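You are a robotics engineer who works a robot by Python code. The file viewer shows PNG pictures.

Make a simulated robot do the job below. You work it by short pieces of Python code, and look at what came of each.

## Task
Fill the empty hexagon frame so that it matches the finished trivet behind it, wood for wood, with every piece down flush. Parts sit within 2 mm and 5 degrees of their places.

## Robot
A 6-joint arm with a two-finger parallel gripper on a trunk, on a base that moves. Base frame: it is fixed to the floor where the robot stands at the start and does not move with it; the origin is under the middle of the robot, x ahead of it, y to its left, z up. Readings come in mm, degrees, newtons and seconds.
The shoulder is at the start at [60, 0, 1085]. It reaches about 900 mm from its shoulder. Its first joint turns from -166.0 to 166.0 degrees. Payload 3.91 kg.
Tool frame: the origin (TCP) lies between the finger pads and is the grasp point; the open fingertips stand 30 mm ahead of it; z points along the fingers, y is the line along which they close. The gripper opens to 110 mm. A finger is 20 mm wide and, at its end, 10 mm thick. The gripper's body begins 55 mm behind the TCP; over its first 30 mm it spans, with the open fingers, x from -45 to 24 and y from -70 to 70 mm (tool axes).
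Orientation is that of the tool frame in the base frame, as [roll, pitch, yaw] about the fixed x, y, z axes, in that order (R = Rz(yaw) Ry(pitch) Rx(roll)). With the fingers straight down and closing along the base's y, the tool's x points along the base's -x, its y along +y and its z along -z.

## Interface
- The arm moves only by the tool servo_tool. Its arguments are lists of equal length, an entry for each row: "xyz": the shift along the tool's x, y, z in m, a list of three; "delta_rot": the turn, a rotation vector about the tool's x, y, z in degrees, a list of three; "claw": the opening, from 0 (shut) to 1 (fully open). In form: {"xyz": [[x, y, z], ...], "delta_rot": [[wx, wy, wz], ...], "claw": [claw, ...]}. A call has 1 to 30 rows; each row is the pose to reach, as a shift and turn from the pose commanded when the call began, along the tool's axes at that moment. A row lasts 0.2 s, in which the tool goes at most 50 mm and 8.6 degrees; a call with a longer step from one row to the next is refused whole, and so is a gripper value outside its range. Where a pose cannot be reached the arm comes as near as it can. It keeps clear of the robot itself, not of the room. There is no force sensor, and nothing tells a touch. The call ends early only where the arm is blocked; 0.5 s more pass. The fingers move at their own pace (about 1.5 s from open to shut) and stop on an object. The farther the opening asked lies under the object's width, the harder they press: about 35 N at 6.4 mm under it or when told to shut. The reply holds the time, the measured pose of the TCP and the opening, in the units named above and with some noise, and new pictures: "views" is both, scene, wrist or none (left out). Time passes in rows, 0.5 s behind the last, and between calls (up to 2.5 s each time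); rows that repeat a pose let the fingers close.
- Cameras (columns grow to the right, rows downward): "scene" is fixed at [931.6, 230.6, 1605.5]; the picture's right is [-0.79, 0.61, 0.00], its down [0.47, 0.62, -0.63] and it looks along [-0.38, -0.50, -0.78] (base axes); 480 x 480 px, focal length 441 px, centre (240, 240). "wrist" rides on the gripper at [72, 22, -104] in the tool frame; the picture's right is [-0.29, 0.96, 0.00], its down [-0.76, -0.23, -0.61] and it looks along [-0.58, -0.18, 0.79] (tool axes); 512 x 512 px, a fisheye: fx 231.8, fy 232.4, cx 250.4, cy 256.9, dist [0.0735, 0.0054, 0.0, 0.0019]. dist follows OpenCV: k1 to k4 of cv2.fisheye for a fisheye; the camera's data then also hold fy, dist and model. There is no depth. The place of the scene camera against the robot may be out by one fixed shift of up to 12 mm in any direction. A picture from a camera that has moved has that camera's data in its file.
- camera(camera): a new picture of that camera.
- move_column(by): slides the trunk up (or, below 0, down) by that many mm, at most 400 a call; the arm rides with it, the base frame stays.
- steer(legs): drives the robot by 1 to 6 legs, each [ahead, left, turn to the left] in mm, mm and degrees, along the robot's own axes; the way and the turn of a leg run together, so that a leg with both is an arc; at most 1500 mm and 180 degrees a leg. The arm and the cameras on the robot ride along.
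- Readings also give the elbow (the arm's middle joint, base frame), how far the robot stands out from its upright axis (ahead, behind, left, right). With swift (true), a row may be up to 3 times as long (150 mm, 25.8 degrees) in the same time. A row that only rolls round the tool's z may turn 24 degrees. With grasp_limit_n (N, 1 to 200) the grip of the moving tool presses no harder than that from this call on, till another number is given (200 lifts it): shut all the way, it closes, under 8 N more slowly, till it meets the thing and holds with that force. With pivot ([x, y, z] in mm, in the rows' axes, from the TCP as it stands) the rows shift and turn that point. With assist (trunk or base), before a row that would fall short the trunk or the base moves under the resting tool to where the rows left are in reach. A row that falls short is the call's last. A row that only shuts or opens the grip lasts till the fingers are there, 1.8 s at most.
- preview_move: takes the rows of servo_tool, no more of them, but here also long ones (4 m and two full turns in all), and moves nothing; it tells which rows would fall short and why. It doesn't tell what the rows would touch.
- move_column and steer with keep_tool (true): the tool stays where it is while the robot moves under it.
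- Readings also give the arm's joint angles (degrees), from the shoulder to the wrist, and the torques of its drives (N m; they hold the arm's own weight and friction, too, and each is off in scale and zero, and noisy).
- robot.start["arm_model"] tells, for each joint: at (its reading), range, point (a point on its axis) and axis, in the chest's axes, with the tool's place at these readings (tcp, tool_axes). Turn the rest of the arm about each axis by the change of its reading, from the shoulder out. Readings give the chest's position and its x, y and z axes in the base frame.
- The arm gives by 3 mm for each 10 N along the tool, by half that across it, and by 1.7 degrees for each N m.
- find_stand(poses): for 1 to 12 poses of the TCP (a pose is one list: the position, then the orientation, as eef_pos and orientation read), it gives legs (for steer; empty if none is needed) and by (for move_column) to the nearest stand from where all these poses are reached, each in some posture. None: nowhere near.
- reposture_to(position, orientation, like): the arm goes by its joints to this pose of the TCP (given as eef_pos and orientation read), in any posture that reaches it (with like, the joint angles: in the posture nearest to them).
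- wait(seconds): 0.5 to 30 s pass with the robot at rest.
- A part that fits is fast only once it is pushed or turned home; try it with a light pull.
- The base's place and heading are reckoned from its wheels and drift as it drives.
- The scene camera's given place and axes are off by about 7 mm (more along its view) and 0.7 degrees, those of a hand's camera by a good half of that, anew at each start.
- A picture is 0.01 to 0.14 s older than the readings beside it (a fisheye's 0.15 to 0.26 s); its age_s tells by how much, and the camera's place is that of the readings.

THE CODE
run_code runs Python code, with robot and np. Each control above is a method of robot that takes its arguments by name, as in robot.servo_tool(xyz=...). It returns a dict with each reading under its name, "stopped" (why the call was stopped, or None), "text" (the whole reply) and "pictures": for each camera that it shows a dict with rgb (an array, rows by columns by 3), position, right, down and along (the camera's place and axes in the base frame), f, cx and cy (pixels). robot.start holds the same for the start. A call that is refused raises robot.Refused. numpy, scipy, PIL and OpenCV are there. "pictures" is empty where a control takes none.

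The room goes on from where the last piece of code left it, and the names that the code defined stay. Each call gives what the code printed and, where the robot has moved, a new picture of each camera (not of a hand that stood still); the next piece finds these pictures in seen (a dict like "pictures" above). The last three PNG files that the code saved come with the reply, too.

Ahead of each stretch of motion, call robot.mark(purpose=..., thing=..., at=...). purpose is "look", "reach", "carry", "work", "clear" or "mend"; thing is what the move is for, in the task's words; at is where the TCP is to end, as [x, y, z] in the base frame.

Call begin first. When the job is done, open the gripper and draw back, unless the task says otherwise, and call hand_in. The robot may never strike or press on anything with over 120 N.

Request:
begin()

```text
The code runs in /workdir/runs/start0.
clock: 0.0
eef_pos: [257.2, -394.3, 1035.7]
orientation: [180.0, 0.0, 180.0]
opening: 110.4
joint angles: [63.4, 29.3, 0.0, 87.0, 0.0, 63.7, -63.4]
joint torques: [-0.06, -14.63, 0.1, -6.18, -0.1, -0.03, 0.03]
elbow: [128.7, -134.0, 1416.7]
trunk travel left (down, up): [-525.0, 65.0]
robot x, y, heading: [2.3, 0.8, -0.0]
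stands out: [309.0, 296.0, 296.0, 464.0]
chest position: [-0.1, -1.1, 1084.1]
chest axes: [[1.0, 0.0, -0.0002], [0.0, 1.0, 0.0004], [0.0002, -0.0004, 1.0]]
at 0 s; pictures: scene, wrist
```

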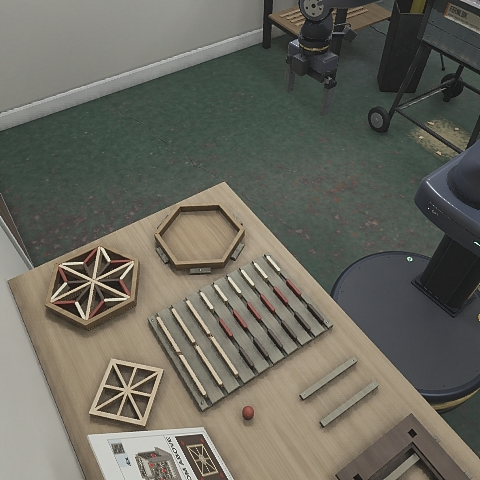

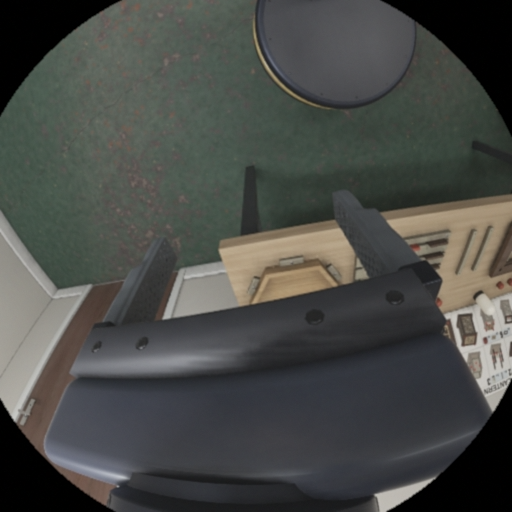

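```python
from PIL import Image
import json
s=robot.start
print({k:(v if k not in('pictures',) else None) for k,v in s.items()})
for k,p in s['pictures'].items():
    print(k,{a:b for a,b in p.items() if a!='rgb'})
im=Image.fromarray(s['pictures']['scene']['rgb'])
im.crop((30,180,270,350)).resize((1440,1020),Image.LANCZOS).save('a.png')
im.crop((130,240,370,430)).resize((1440,1140),Image.LANCZOS).save('b.png')
```

```text
{'stopped': None, 'text': 'clock: 0.0\neef_pos: [257.2, -394.3, 1035.7]\norientation: [180.0, 0.0, 180.0]\nopening: 110.4\njoint angles: [63.4, 29.3, 0.0, 87.0, 0.0, 63.7, -63.4]\njoint torques: [-0.06, -14.63, 0.1, -6.18, -0.1, -0.03, 0.03]\nelbow: [128.7, -134.0, 1416.7]\ntrunk travel left (down, up): [-525.0, 65.0]\nrobot x, y, heading: [2.3, 0.8, -0.0]\nstands out: [309.0, 296.0, 296.0, 464.0]\nchest position: [-0.1, -1.1, 1084.1]\nchest axes: [[1.0, 0.0, -0.0002], [0.0, 1.0, 0.0004], [0.0002, -0.0004, 1.0]]', 'clock': 0.0, 'eef_pos': [257.2, -394.3, 1035.7], 'orientation': [180.0, 0.0, 180.0], 'opening': 110.4, 'joint angles': [63.4, 29.3, 0.0, 87.0, 0.0, 63.7, -63.4], 'joint torques': [-0.06, -14.63, 0.1, -6.18, -0.1, -0.03, 0.03], 'elbow': [128.7, -134.0, 1416.7], 'trunk travel left (down, up)': [-525.0, 65.0], 'robot x, y, heading': [2.3, 0.8, -0.0], 'stands out': [309.0, 296.0, 296.0, 464.0], 'chest position': [-0.1, -1.1, 1084.1], 'chest axes': [[1.0, 0.0, -0.0002], [0.0, 1.0, 0.0004], [0.0002, -0.0004, 1.0]], 'pictures': None, 'arm_model': {'at': [63.4, 29.27, 0.0, 87.0, 0.0, 63.73, -63.4], 'range': [[-164.0, 164.0], [-84.0, 118.0], [0.0, 0.0], [2.0, 152.0], [-164.0, 164.0], [-115.0, 115.0], [-172.0, 172.0]], 'point': [[59.9, 0.4, -165.5], [59.8, 0.5, 0.2], [83.7, -47.2, 95.5], [127.7, -135.1, 332.4], [165.0, -209.5, 258.0], [256.7, -392.7,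 156.9], [256.7, -392.8, 86.9]], 'axis': [[0.0002, -0.0004, -1.0], [0.8942, 0.4477, -0.0001], [0.0, 0.0, 0.0], [0.8942, 0.4477, -0.0001], [0.4015, -0.802, -0.4422], [0.8942, 0.4477, 0.0], [0.0002, -0.0004, -1.0]], 'slides': [False, False, False, False, False, False, False], 'tcp': [256.8, -392.8, -48.1], 'tool_axes': [[-1.0, 0.0001, -0.0002], [0.0001, 1.0, -0.0004], [0.0002, -0.0004, -1.0]]}}
scene {'position': array([ 931.6,  230.6, 1605.5]), 'right': array([-0.7935,  0.6086,  0.    ]), 'down': array([ 0.4748,  0.619 , -0.6256]), 'along': array([-0.3808, -0.4964, -0.7801]), 'f': 440.9, 'cx': 240.0, 'cy': 240.0, 'age_s': 0.083}
wrist {'position': array([ 186.6, -371.6, 1140.4]), 'right': array([2.882e-01, 9.575e-01, 2.000e-04]), 'down': array([ 0.7592, -0.2286,  0.6093]), 'along': array([ 0.5835, -0.1755, -0.7929]), 'f': 231.8, 'cx': 250.4, 'cy': 256.9, 'fy': 232.4, 'dist': array([0.0735, 0.0054, 0.    , 0.0019]), 'model': 'fisheye', 'age_s': 0.213}
at 0 s; pictures: a.png, b.png
```

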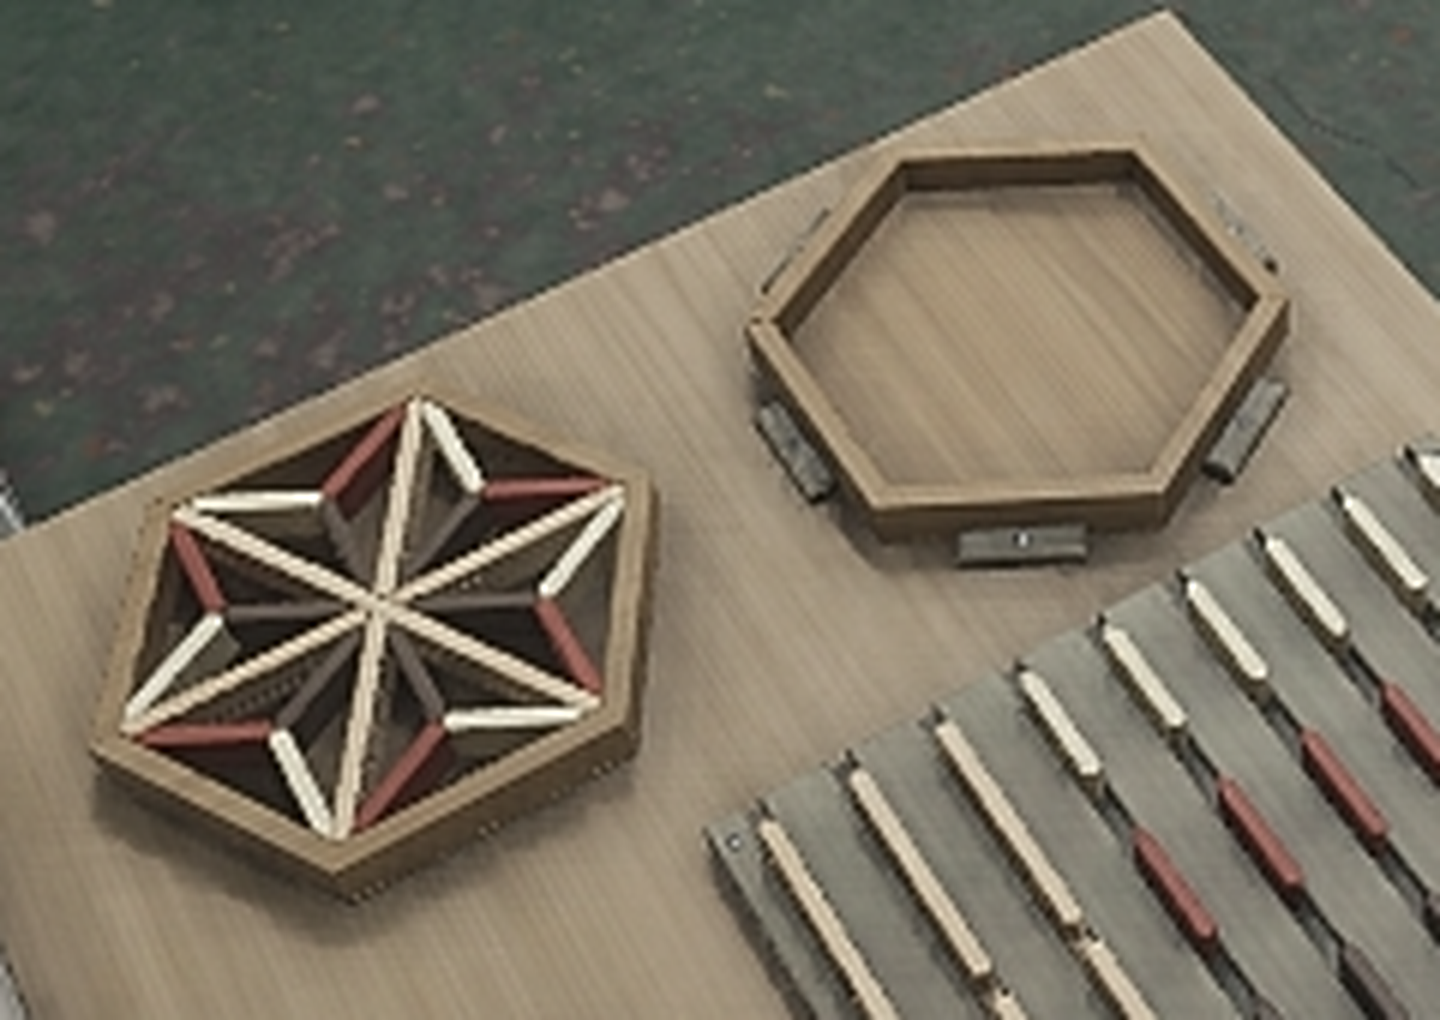

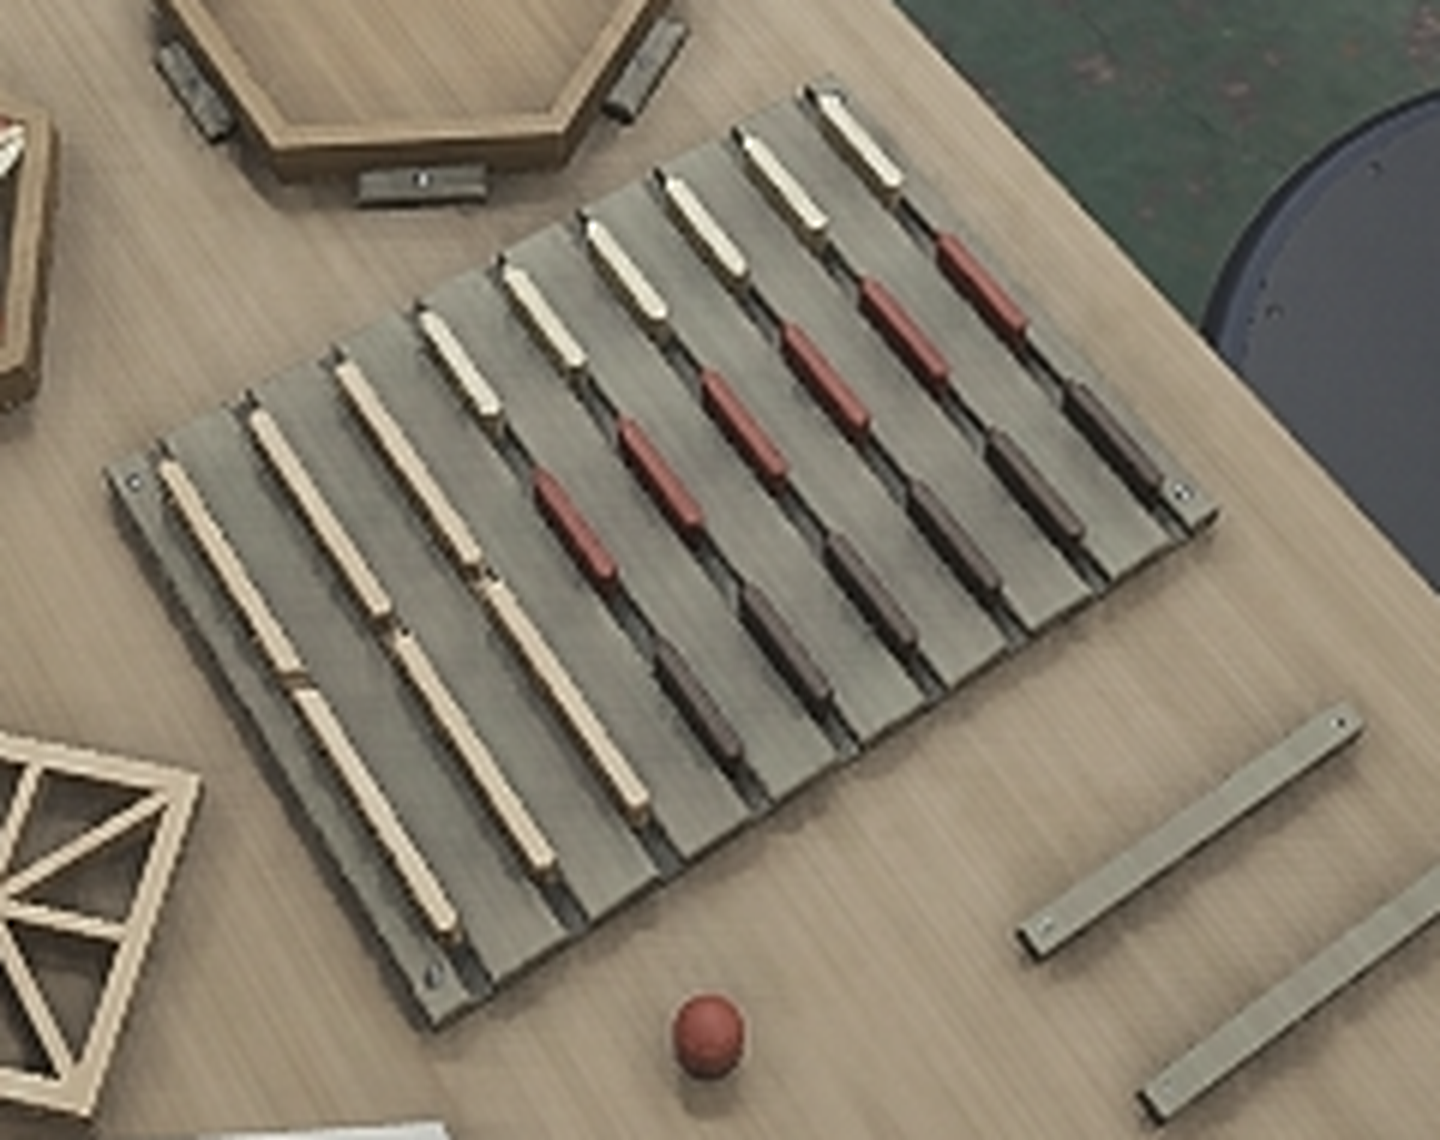

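```python
import time, cv2
from scipy.spatial.transform import Rotation as Rot
def grab(cam,n=6):
    ps=[robot.camera(camera=cam) for _ in range(n)]
    P=[p['pictures'][cam] for p in ps]
    out=dict(P[-1]); out['rgb']=np.mean([p['rgb'].astype(float) for p in P],0)
    for k in ('position','right','down','along'):
        out[k]=np.mean([np.array(p[k]) for p in P],0)
    out['all']=P
    out['reads']=[{k:v for k,v in p.items() if k not in('pictures','text')} for p in ps]
    return out
t=time.time()
S0=grab('scene',12); W0=grab('wrist',6)
print(time.time()-t)
print(S0['reads'][-1])
for p in W0['all']: print(p['position'],p['right'],p['along'])
print(np.std([p['rgb'].astype(float) for p in S0['all']],0).mean())
def up(img,box,sc,name=None,gam=1.0):
    a=np.clip(img,0,255)/255.
    a=(a**gam*255).astype(np.uint8)
    x0,y0,x1,y1=box
    o=Image.fromarray(a).crop(box).resize((int((x1-x0)*sc),int((y1-y0)*sc)),Image.BICUBIC)
    if name:o.save(name)
    return o
up(S0['rgb'],(40,235,150,340),10,'a.png',0.8)
up(S0['rgb'],(145,295,255,415),10,'b.png',0.8)
up(W0['rgb'],(200,180,512,400),4,'c.png',0.8)
```

```text
10.836624383926392
{'stopped': None, 'taken': ''}
[ 186.6 -371.6 1140.4] [2.882e-01 9.575e-01 2.000e-04] [ 0.5835 -0.1755 -0.7929]
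[ 186.6 -371.6 1140.4] [2.882e-01 9.575e-01 2.000e-04] [ 0.5835 -0.1755 -0.7929]
[ 186.6 -371.6 1140.4] [2.882e-01 9.575e-01 2.000e-04] [ 0.5835 -0.1755 -0.7929]
[ 186.6 -371.6 1140.4] [2.882e-01 9.575e-01 2.000e-04] [ 0.5835 -0.1755 -0.7929]
[ 186.6 -371.6 1140.4] [2.882e-01 9.575e-01 2.000e-04] [ 0.5835 -0.1755 -0.7929]
[ 186.6 -371.6 1140.4] [2.882e-01 9.575e-01 2.000e-04] [ 0.5835 -0.1755 -0.7929]
0.7164150760762023
at 0 s; pictures: a.png, b.png, c.png
```

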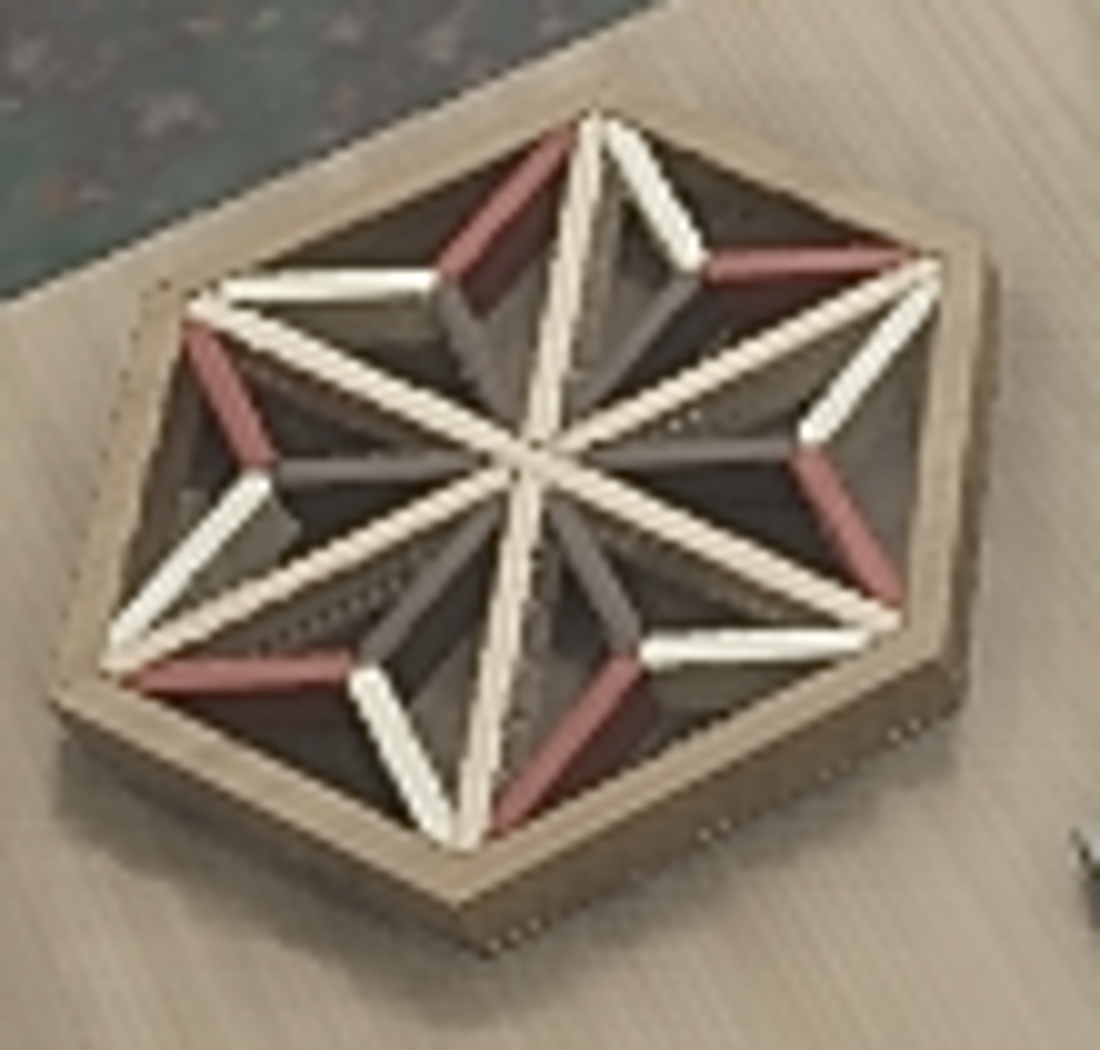

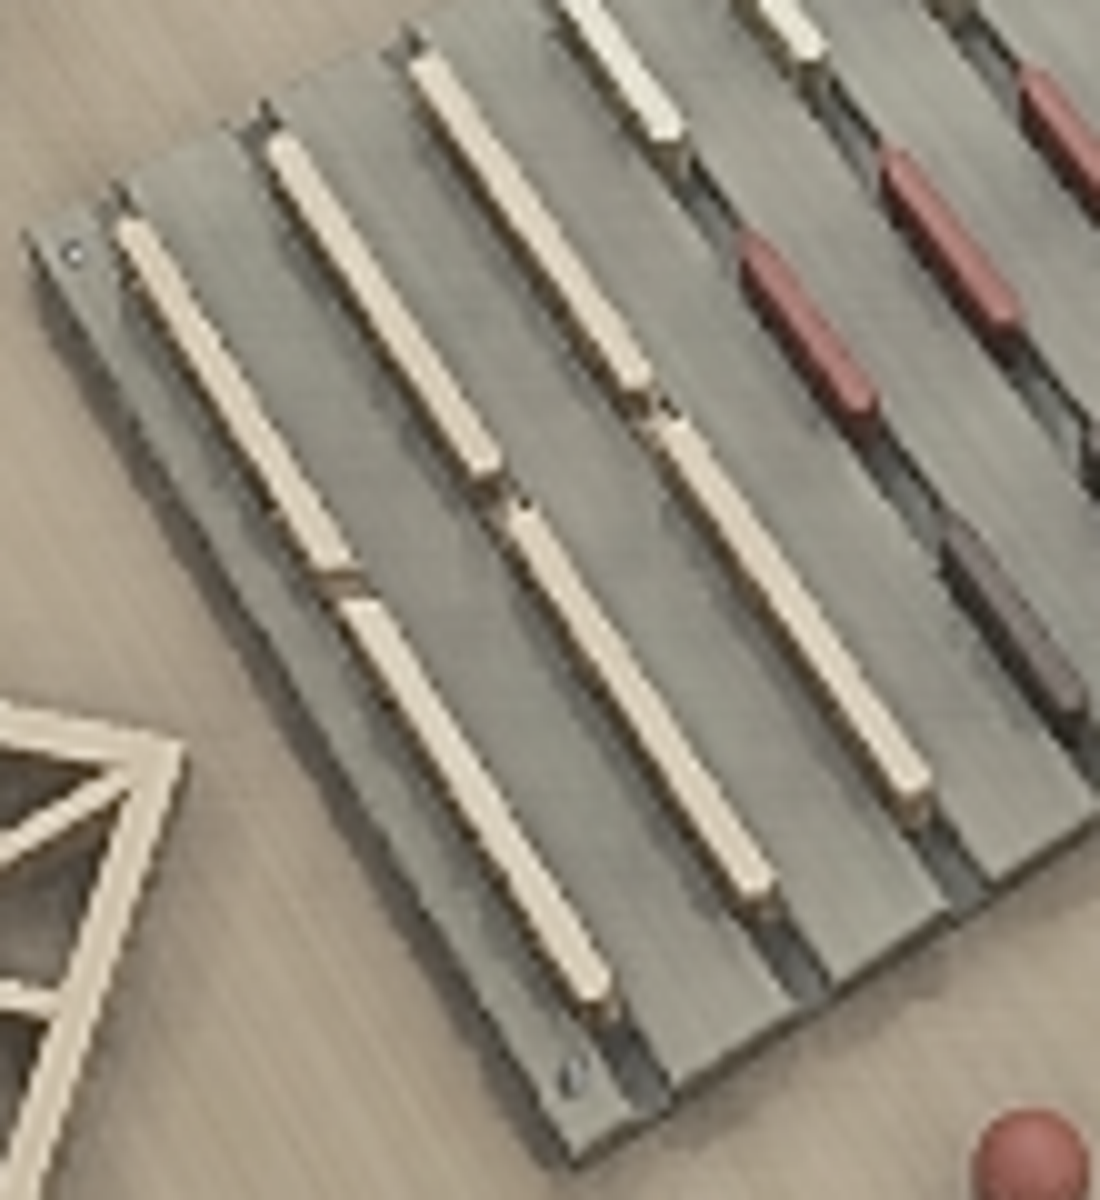

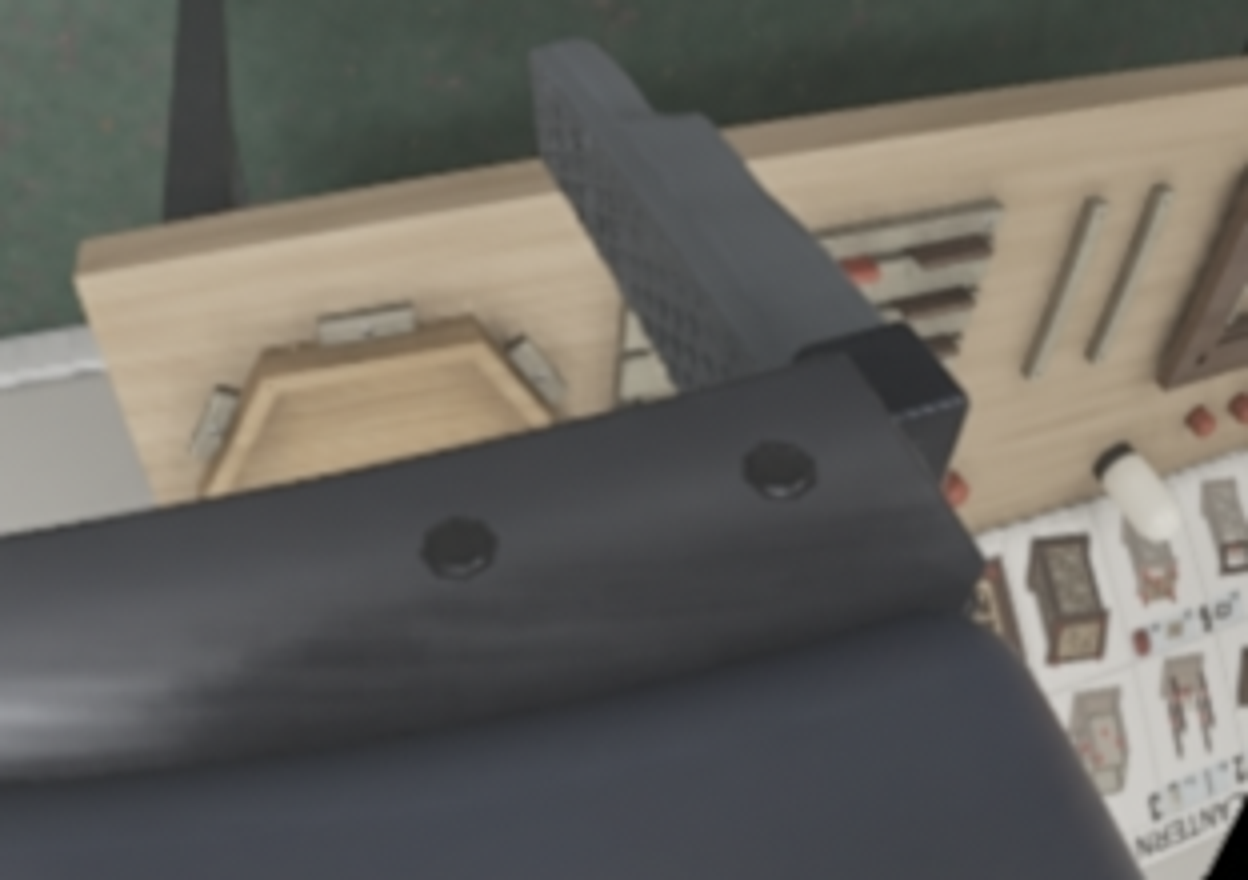

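```python
def camR(c):
    M=np.array([c['right'],c['down'],c['along']],float)
    u,_,vt=np.linalg.svd(M); return u@vt
def proj(c,P):
    P=np.asarray(P,float)
    q=(P-np.array(c['position']))@camR(c).T
    if c.get('model')=='fisheye':
        r=np.hypot(q[...,0],q[...,1]); th=np.arctan2(r,q[...,2]); k=c['dist']
        td=th*(1+k[0]*th**2+k[1]*th**4+k[2]*th**6+k[3]*th**8)
        s=td/np.maximum(r,1e-9)
        return np.stack([c['f']*q[...,0]*s+c['cx'],c['fy']*q[...,1]*s+c['cy']],-1)
    return np.stack([c['f']*q[...,0]/q[...,2]+c['cx'],c['f']*q[...,1]/q[...,2]+c['cy']],-1)
def ray(c,uv):
    uv=np.asarray(uv,float)
    if c.get('model')=='fisheye':
        x=(uv[...,0]-c['cx'])/c['f'];y=(uv[...,1]-c['cy'])/c['fy'];td=np.hypot(x,y);k=c['dist']
        th=td.copy()
        for i in range(12):
            th=th-(th*(1+k[0]*th**2+k[1]*th**4+k[2]*th**6+k[3]*th**8)-td)/(1+3*k[0]*th**2+5*k[1]*th**4+7*k[2]*th**6+9*k[3]*th**8)
        s=np.sin(th)/np.maximum(td,1e-9)
        d=np.stack([x*s,y*s,np.cos(th)],-1)
    else:
        d=np.stack([(uv[...,0]-c['cx'])/c['f'],(uv[...,1]-c['cy'])/c['f'],np.ones(uv.shape[:-1])],-1)
        d/=np.linalg.norm(d,axis=-1,keepdims=True)
    return d@camR(c)
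def onz(c,uv,z):
    d=ray(c,uv);p=np.array(c['position']);t=(z-p[2])/d[...,2]
    return p+d*t[...,None]
def tri(cs,uvs):
    A=np.zeros((3,3));b=np.zeros(3)
    for c,uv in zip(cs,uvs):
        d=ray(c,uv);M=np.eye(3)-np.outer(d,d);A+=M;b+=M@np.array(c['position'])
    P=np.linalg.solve(A,b)
    return P,[np.round(proj(c,P)-np.array(uv),2) for c,uv in zip(cs,uvs)]
np.set_printoptions(precision=2,suppress=True,linewidth=160)
print(tri([S0,W0],[(30+1168/6,180+9/6),(200+76/4,180+277/4)]))
print(tri([S0,W0],[(30+1140/6,180+138/6),(200+258/4,180+378/4)]))
print(tri([S0,W0],[(30+1290/6,180+295/6),(200+487/4,180+337/4)]))
print(tri([S0,W0],[(130+1220/6,240+512/6),(200+1000/4,180+212/4)]))
def ortho(c,z,x0,x1,y0,y1,sc,img=None):
    # top view: up=+x, left=+y
    xs=x1-(np.arange(int((x1-x0)*sc))+.5)/sc; ys=y1-(np.arange(int((y1-y0)*sc))+.5)/sc
    X,Y=np.meshgrid(xs,ys,indexing='ij')
    uv=proj(c,np.stack([X,Y,np.full_like(X,z)],-1)).astype(np.float32)-PIXOFF
    return cv2.remap((c['rgb'] if img is None else img).astype(np.float32),uv[...,0],uv[...,1],cv2.INTER_CUBIC)
PIXOFF=np.float32(0.5)
def save(a,name,gam=1.0):
    Image.fromarray(((np.clip(a,0,255)/255.)**gam*255).astype(np.uint8)).save(name)
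```

```text
(array([ 426.27, -505.46,  758.8 ]), [array([-1.68, -1.51]), array([ 2.1 , -2.26])])
(array([ 497.18, -429.63,  782.17]), [array([-2.19, -1.77]), array([ 2.38, -2.59])])
(array([ 503.21, -313.82,  786.94]), [array([-1.48, -0.8 ]), array([ 1.39, -1.48])])
(array([515.43,  -0.43, 777.5 ]), [array([-2.38, -0.22]), array([ 1.67, -1.35])])
at 0 s; pictures: none, as the robot has not moved
```

```python
from PIL import ImageDraw
def gridimg(a,x0,x1,y0,y1,sc,step=50,gam=1.0):
    im=Image.fromarray(((np.clip(a,0,255)/255.)**gam*255).astype(np.uint8));d=ImageDraw.Draw(im)
    for x in np.arange(np.ceil(x0/step)*step,x1,step):
        r=(x1-x)*sc;d.line([(0,r),(12,r)],fill=(0,255,255));d.text((14,r-5),'%d'%x,fill=(0,255,255))
        for y in np.arange(np.ceil(y0/step)*step,y1,step):
            c=(y1-y)*sc;d.line([(c-3,r),(c+3,r)],fill=(0,255,255));d.line([(c,r-3),(c,r+3)],fill=(0,255,255))
    for y in np.arange(np.ceil(y0/step)*step,y1,step):
        c=(y1-y)*sc;d.line([(c,0),(c,12)],fill=(0,255,255));d.text((c-10,14),'%d'%y,fill=(0,255,255))
    return im
box=(400,950,-550,150)
gridimg(ortho(S0,785,*box,2),*box,2).save('a.png')
```

```text
at 0 s; pictures: a.png
```

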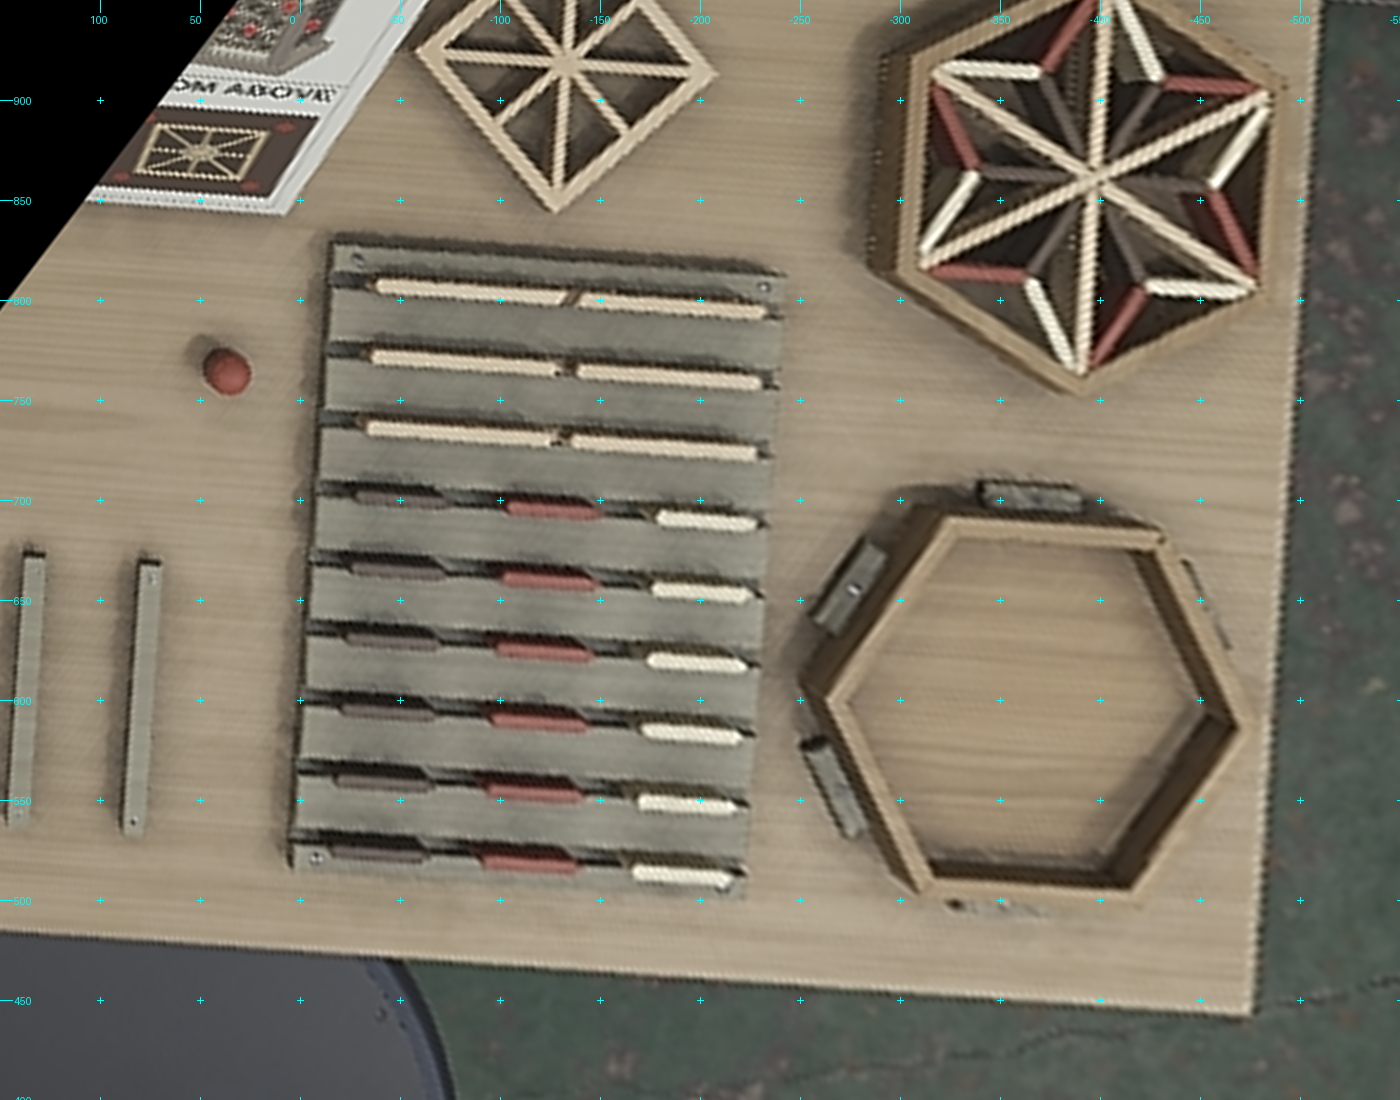

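```python
def Rrpy(o): return Rot.from_euler('xyz',o,degrees=True).as_matrix()
def rpy(R): return Rot.from_matrix(R).as_euler('xyz',degrees=True)
def Rz(a): return Rot.from_euler('z',a,degrees=True).as_matrix()
def Ry(a): return Rot.from_euler('y',a,degrees=True).as_matrix()
def Rx(a): return Rot.from_euler('x',a,degrees=True).as_matrix()
R0=Rrpy([180,0,180])
def Rdown(yaw): return Rz(yaw)@R0   # yaw: heading in which the hand camera looks (-x tool)
CMD=[np.array(robot.start['eef_pos'],float),R0.copy()]
def rows(poses):
    p0,Rc=CMD
    xyz=[(Rc.T@(np.array(p)-p0)/1000).tolist() for p,R,c in poses]
    dr=[np.degrees(Rot.from_matrix(Rc.T@R).as_rotvec()).tolist() for p,R,c in poses]
    return dict(xyz=xyz,delta_rot=dr,claw=[float(c) for p,R,c in poses])
sh=np.array([100,-90,0])
def fs(p,R):
    r=robot.find_stand(poses=[list(np.array(p,float)-sh)+list(rpy(R))]); return r['text']
for p,R in [((800,-140,810),Rdown(-90)),((800,-140,900),Rdown(-90)),((510,-40,810),Rdown(90)),((510,-200,810),Rdown(-90)),((650,-420,810),Rdown(0)),((650,-420,810),Rdown(150)),((650,-420,810),Rdown(-150))]:
    print(p,fs(p,R))
for roll in (90,-90):
    R=Ry(-80)@Rdown(roll)
    print(R[:,2],R[:,0],fs((510,100,780),R))
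    R=Ry(48)@Rdown(roll)
    print(R[:,2],R[:,0],fs((570,100,800),R))
```

```text
(800, -140, 810) legs: [[150.0, 0.0, 0.0]]
by: 0.0
(800, -140, 900) legs: [[75.0, 0.0, 0.0]]
by: 0.0
(510, -40, 810) legs: []
by: 0.0
(510, -200, 810) legs: []
by: 0.0
(650, -420, 810) legs: [[0.0, -75.0, 0.0]]
by: 0.0
(650, -420, 810) legs: [[75.0, 0.0, 0.0]]
by: 0.0
(650, -420, 810) legs: [[0.0, -75.0, 0.0]]
by: 0.0
[ 0.98  0.   -0.17] [-0. -1. -0.] legs: [[0.0, -75.0, 0.0]]
by: 0.0
[-0.74  0.   -0.67] [-0. -1.  0.] legs: [[75.0, 0.0, 0.0]]
by: 0.0
[ 0.98  0.   -0.17] [-0.  1. -0.] legs: [[0.0, -75.0, 0.0]]
by: 0.0
[-0.74  0.   -0.67] [-0.  1.  0.] legs: [[75.0, 0.0, 0.0]]
by: 0.0
at 0 s; pictures: scene, wrist
```

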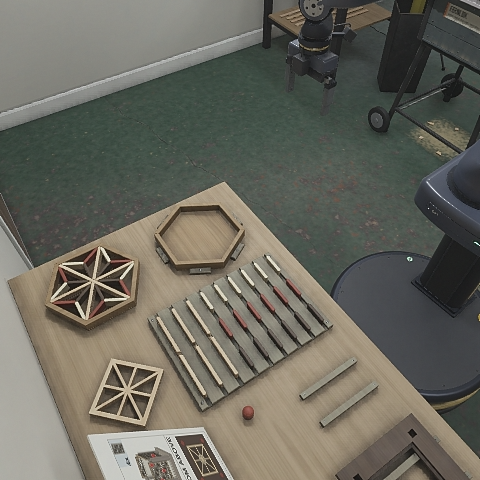

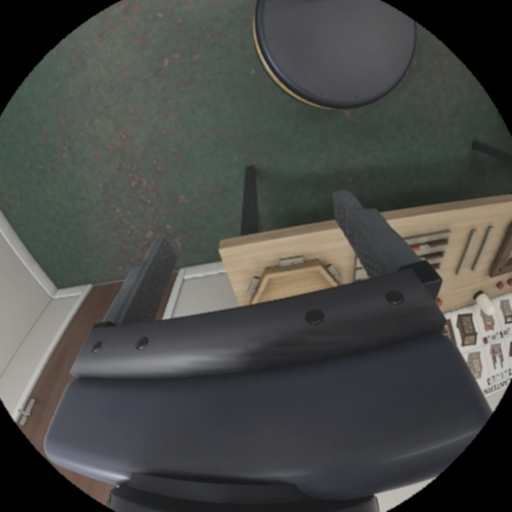

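```python
from scipy.optimize import least_squares
AM=robot.start['arm_model'];JI=[0,1,3,4,5,6]
def fk(q,full=False):
    R=np.eye(3);t=np.zeros(3);pts=[]
    for i in JI:
        a=np.array(AM['axis'][i]);a=a/np.linalg.norm(a);p=np.array(AM['point'][i])
        pts.append(R@p+t)
        Ri=Rot.from_rotvec(a*np.radians(q[i]-AM['at'][i])).as_matrix()
        t=R@(p-Ri@p)+t;R=R@Ri
    P=R@np.array(AM['tcp'])+t;Rt=R@np.array(AM['tool_axes']).T
    return (P,Rt,pts) if full else (P,Rt)
def ik(p,R,chest,q0):
    def f(x):
        q=np.zeros(7);q[JI]=x;P,Rt=fk(q)
        return np.r_[P+chest-p,Rot.from_matrix(Rt.T@R).as_rotvec()*200]
    r=least_squares(f,np.array(q0,float)[JI]);q=np.zeros(7);q[JI]=r.x
    return q,np.abs(r.fun).max()
q00=np.array(AM['at'])
for ch in ([150,-120,1085],[150,-120,1000]):
  ch=np.array(ch,float);print('chest',ch)
  for p,R in [((800,-140,810),Rdown(-90)),((800,-140,900),Rdown(90)),((510,-40,810),Rdown(90)),((510,-200,810),Rdown(-90)),((650,-420,810),Rdown(0)),((540,-320,810),Rdown(0))]:
    print(p,*ik(np.array(p),R,ch,[0,40,0,80,0,60,0]))
  for roll in (90,-90):
    print('horiz',*ik(np.array((510,100,780)),Ry(-80)@Rdown(roll),ch,[-60,80,0,110,-60,-90,0]))
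    print('tilt',*ik(np.array((570,100,800)),Ry(48)@Rdown(roll),ch,[-20,50,0,60,0,100,-roll]))
```

```text
chest [ 150. -120. 1085.]
(800, -140, 810) [ 1.96 70.72  0.   54.61  0.03 54.68 88.01] 2.2737367544323206e-13
(800, -140, 900) [  1.98  61.49   0.    55.74   0.03  62.79 -92.  ] 2.2737367544323206e-13
(510, -40, 810) [-14.85  48.78   0.   116.47   0.11  14.75 -75.26] 2.2737367544323206e-13
(510, -200, 810) [ 14.97  48.8    0.   116.45   0.08  14.77  74.94] 1.7053025658242404e-13
(650, -420, 810) [ 34.32  64.02   0.    70.43   0.02  45.56 -34.34] 4.320099833421409e-12
(540, -320, 810) [ 31.26  52.31   0.   102.38   0.03  25.33 -31.3 ] 1.1368683772161603e-13
horiz [-65.91  87.62   0.   108.44  64.19 -86.8  -75.32] 4.547473508864641e-13
tilt [-23.2   76.32   0.    59.85  17.04  89.45 -74.19] 1.7053025658242404e-13
horiz [-65.92  87.63   0.   108.41  64.21 -86.78 104.66] 4.547473508864641e-13
tilt [-23.21  76.31   0.    59.86  17.05  89.45 105.82] 1.1368683772161603e-13
chest [ 150. -120. 1000.]
(800, -140, 810) [ 1.97 61.93  0.   55.81  0.03 62.26 88.01] 2.2737367544323206e-13
(800, -140, 900) [  1.99  54.64   0.    53.     0.02  72.38 -92.  ] 8.003553375601768e-11
(510, -40, 810) [-14.84  32.77   0.   117.84   0.05  29.4  -75.21] 7.958078640513122e-13
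(510, -200, 810) [ 14.98  32.79   0.   117.82   0.04  29.41  74.97] 4.007461029686965e-12
(650, -420, 810) [ 34.32  54.41   0.    71.54   0.02  54.07 -34.33] 3.410605131648481e-13
(540, -320, 810) [ 31.27  39.29   0.   103.57   0.02  37.16 -31.29] 2.0469315131776966e-10
horiz [-65.9   72.43   0.   119.24  64.47 -84.9  -79.29] 1.0231815394945443e-12
tilt [-23.19  65.84   0.    64.24  17.11  95.27 -72.41] 1.0834355634870008e-10
horiz [-65.92  72.44   0.   119.21  64.49 -84.89 100.69] 2.2737367544323206e-13
tilt [-23.21  65.83   0.    64.25  17.12  95.27 107.61] 1.1402789823478088e-10
at 0 s; pictures: none, as the robot has not moved
```

```python
robot.mark(purpose="reach",thing="long strips in the rack",at=[407,-514,1036])
r=robot.steer(legs=[[150,-120,0]])
print(r['text'])
S1=grab('scene',4);W1=grab('wrist',3)
print({k:W1[k] for k in('position','right','down','along')})
print({k:S1[k] for k in('position','right','down','along')})
```

```text
clock: 1.6
eef_pos: [405.4, -513.1, 1037.2]
orientation: [180.0, 0.0, 180.0]
opening: 110.4
joint angles: [63.4, 29.2, 0.0, 87.0, 0.0, 63.8, -63.4]
joint torques: [-0.6, -13.91, -0.01, -6.31, 0.01, -0.08, 0.07]
elbow: [275.1, -258.7, 1416.4]
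trunk travel left (down, up): [-525.0, 65.0]
robot x, y, heading: [148.4, -117.6, -0.0]
stands out: [308.0, 296.0, 296.0, 463.0]
chest position: [150.4, -120.6, 1086.0]
chest axes: [[1.0, -0.0006, 0.0003], [0.0006, 1.0, 0.0], [-0.0003, 0.0, 1.0]]
{'position': array([ 333. , -491.3, 1140.3]), 'right': array([0.29, 0.96, 0.  ]), 'down': array([ 0.76, -0.23,  0.61]), 'along': array([ 0.58, -0.18, -0.79])}
{'position': array([ 931.6,  230.6, 1605.5]), 'right': array([-0.79,  0.61,  0.  ]), 'down': array([ 0.47,  0.62, -0.63]), 'along': array([-0.38, -0.5 , -0.78])}
at 2 s; pictures: scene, wrist
```

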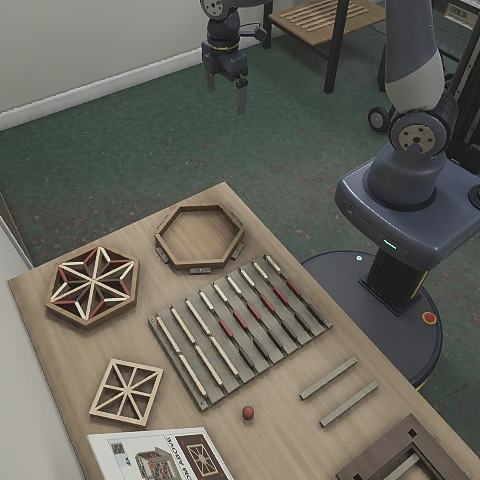

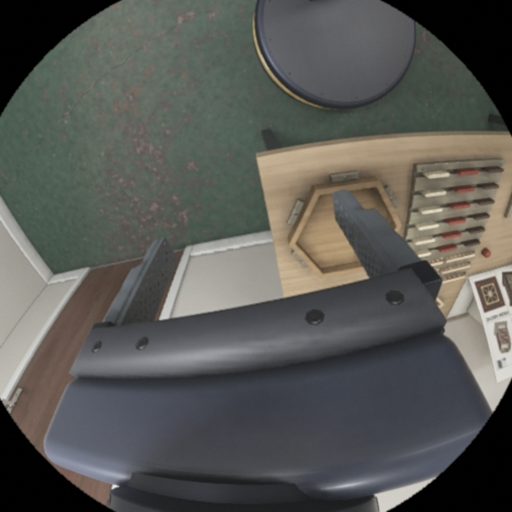

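```python
from scipy.spatial.transform import Slerp
import pickle
CMD=[np.array([406.0,-513.5,1036.3]),R0.copy(),1.0]
def rows(poses):
    p0,Rc=CMD[:2]
    xyz=[(Rc.T@(np.array(p)-p0)/1000).tolist() for p,R,c in poses]
    dr=[np.degrees(Rot.from_matrix(Rc.T@R).as_rotvec()).tolist() for p,R,c in poses]
    return dict(xyz=xyz,delta_rot=dr,claw=[float(np.clip(c,0,1)) for p,R,c in poses])
def plan(wps,v=40.,w=7.5,blend=25.,acc=14.,start=None):
    """wps: list of (p,R,claw[,vmax]); a flowing path with rounded corners, sampled in rows"""
    st=start or CMD
    pts=[(np.array(st[0],float),st[1],st[2],v)]+[(np.array(a[0],float),a[1],a[2],a[3] if len(a)>3 else v) for a in wps]
    P=[];Q=[];C=[];V=[]
    for a,b in zip(pts[:-1],pts[1:]):
        rv=Rot.from_matrix(a[1].T@b[1]).as_rotvec()
        L=max(np.linalg.norm(b[0]-a[0]),np.degrees(np.linalg.norm(rv))*v/w,0.5)
        n=max(int(L*2),2)
        for s in np.arange(n)/n:
            P.append(a[0]+s*(b[0]-a[0]));Q.append(a[1]@Rot.from_rotvec(rv*s).as_matrix());C.append(a[2]+s*(b[2]-a[2]));V.append(b[3])
    P.append(pts[-1][0]);Q.append(pts[-1][1]);C.append(pts[-1][2]);V.append(pts[-1][3])
    P=np.array(P);Q=np.array(Q);V=np.array(V,float);N=len(P)
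    if len(pts)>2 and blend>0:
        h=int(blend*2);P2=P.copy();Q2=Q.copy()
        for i in range(N):
            k=min(h,i,N-1-i)
            if k>0:
                wt=np.hanning(2*k+3)[1:-1];wt/=wt.sum()
                P2[i]=wt@P[i-k:i+k+1];u,_,vt=np.linalg.svd(np.tensordot(wt,Q[i-k:i+k+1],1));Q2[i]=u@vt
        P,Q=P2,Q2
    ds=np.maximum(np.maximum(np.linalg.norm(np.diff(P,axis=0),axis=1),np.degrees((Rot.from_matrix(Q[:-1]).inv()*Rot.from_matrix(Q[1:])).magnitude())*v/w),1e-4)
    U=V.copy();U[0]=0;U[-1]=0
    for i in range(1,N):U[i]=min(U[i],np.sqrt(U[i-1]**2+2*acc*ds[i-1]))
    for i in range(N-2,-1,-1):U[i]=min(U[i],np.sqrt(U[i+1]**2+2*acc*ds[i]))
    T=np.r_[0,np.cumsum(ds/np.maximum((U[:-1]+U[1:])/2,1e-3))]
    n=max(int(np.ceil(T[-1])),1);out=[]
    for k in range(1,n+1):
        f=np.interp(k/n*T[-1],T,np.arange(N));i=min(int(f),N-2);s=f-i
        R=Q[i]@Rot.from_rotvec(Rot.from_matrix(Q[i].T@Q[i+1]).as_rotvec()*s).as_matrix()
        out.append((P[i]+s*(P[i+1]-P[i]),R,C[i]+s*(C[i+1]-C[i])))
    return out
LOG=[]
def run(poses,quiet=False,**kw):
    global LAST
    for i in range(0,len(poses),30):
        ch=poses[i:i+30]
        r=robot.servo_tool(**rows(ch),**kw);LAST=r
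        CMD[0]=np.array(ch[-1][0],float);CMD[1]=ch[-1][1].copy();CMD[2]=ch[-1][2]
        e=np.array(r['eef_pos'])-CMD[0];er=np.degrees(Rot.from_matrix(Rrpy(r['orientation'])@CMD[1].T).as_rotvec())
        LOG.append(dict(cmd=[CMD[0].copy(),CMD[1].copy(),CMD[2]],r={k:v for k,v in r.items() if k!='pictures'}))
        if not quiet or r['stopped']: print('t',r['clock'],'n',len(ch),'cmd',CMD[0],'err',e,er,'open',r['opening'],'q',r['joint angles'],'tau',r['joint torques'],'chest',r['chest position'])
        if r['stopped']:
            print('STOPPED',r['stopped'],r['text']);raise RuntimeError('stopped')
    return r
def go(wps,quiet=False,kw={},**k): return run(plan(wps,**k),quiet,**kw)
VIEWS={}
def look(name,n=4,scene=False):
    robot.camera(camera='wrist')
    c=grab('wrist',n);c['cmd']=[CMD[0].copy(),CMD[1].copy(),CMD[2]];c['read']={k:v for k,v in LAST.items() if k!='pictures'}
    c['pos_all']=np.array([p['position'] for p in c['all']]);del c['all']
    VIEWS[name]=c
    if scene:
        s=grab('scene',3);del s['all'];c['scene']=s
    print(name,'cam in cmd tool',CMD[1].T@(c['position']-CMD[0]),'spread',c['pos_all'].std(0))
    return c
robot.mark(purpose="look",thing="empty hexagon frame, on the way to the rack",at=[630,-385,870])
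go([((630,-385,870),R0,0.25)])
c=look('V1',scene=True)
up(c['rgb'],(56,20,456,340),3.5,'a.png')
```

```text
t 5.1 n 11 cmd [ 630. -385.  870.] err [ 0.  -0.1 -0.7] [ 0.1  0.2 -0.3] open 27.3 q [32.2, 53.0, 0.0, 80.2, 0.1, 47.0, -32.0] tau [-0.32, -19.77, 0.03, -4.48, -0.1, 0.03, 0.06] chest [150.2, -120.5, 1084.4]
V1 cam in cmd tool [  70.3   21.5 -104.3] spread [0. 0. 0.]
at 5 s; pictures: scene, wrist, a.png
```

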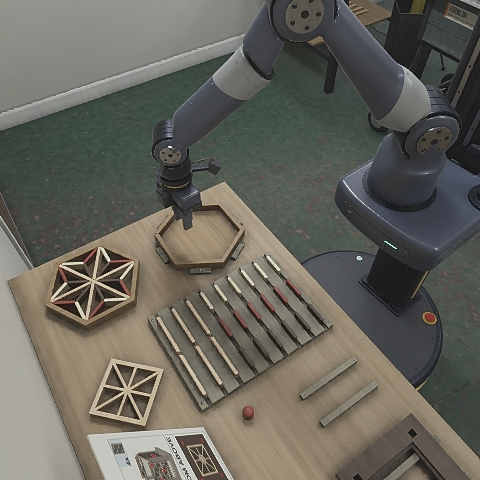

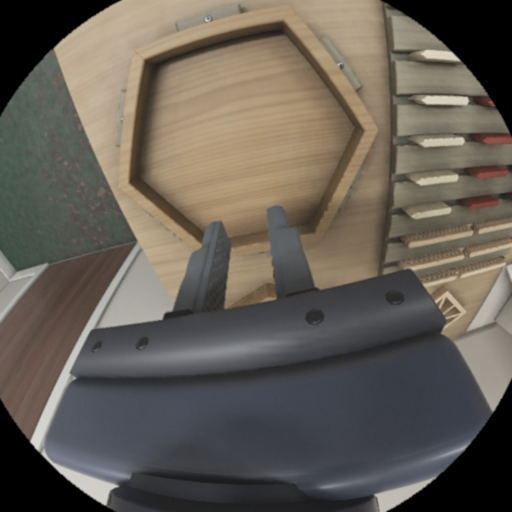

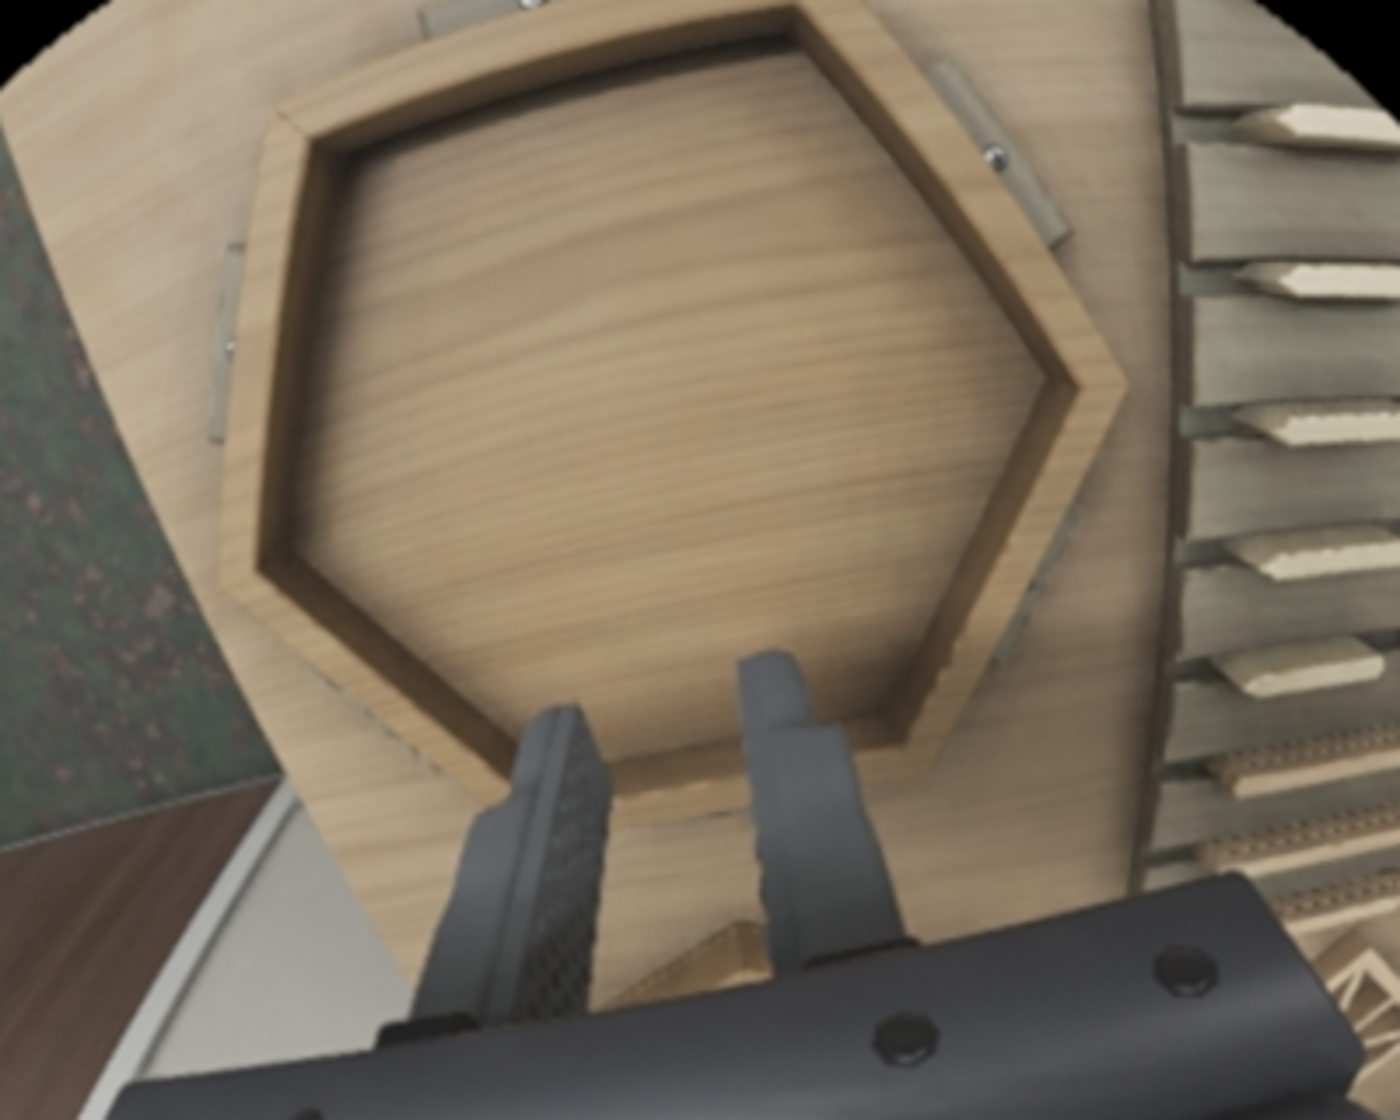

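```python
robot.mark(purpose="look",thing="pieces in the rack, on the way to the long strips",at=[650,-140,865])
go([((650,-140,865),R0,0.25)])
c=look('V2',scene=True)
up(c['rgb'],(76,0,426,280),4,'a.png',0.8)
```

```text
t 7.6 n 10 cmd [ 650. -140.  865.] err [ 1.1 -0.8  0.4] [ 0.   0.2 -0.3] open 27.3 q [2.6, 48.3, 0.0, 92.4, 0.2, 39.6, -2.5] tau [0.41, -17.71, 0.2, -3.97, 0.0, -0.02, 0.0] chest [150.3, -119.7, 1085.4]
V2 cam in cmd tool [  71.6   21.8 -103.3] spread [0. 0. 0.]
at 8 s; pictures: scene, wrist, a.png
```

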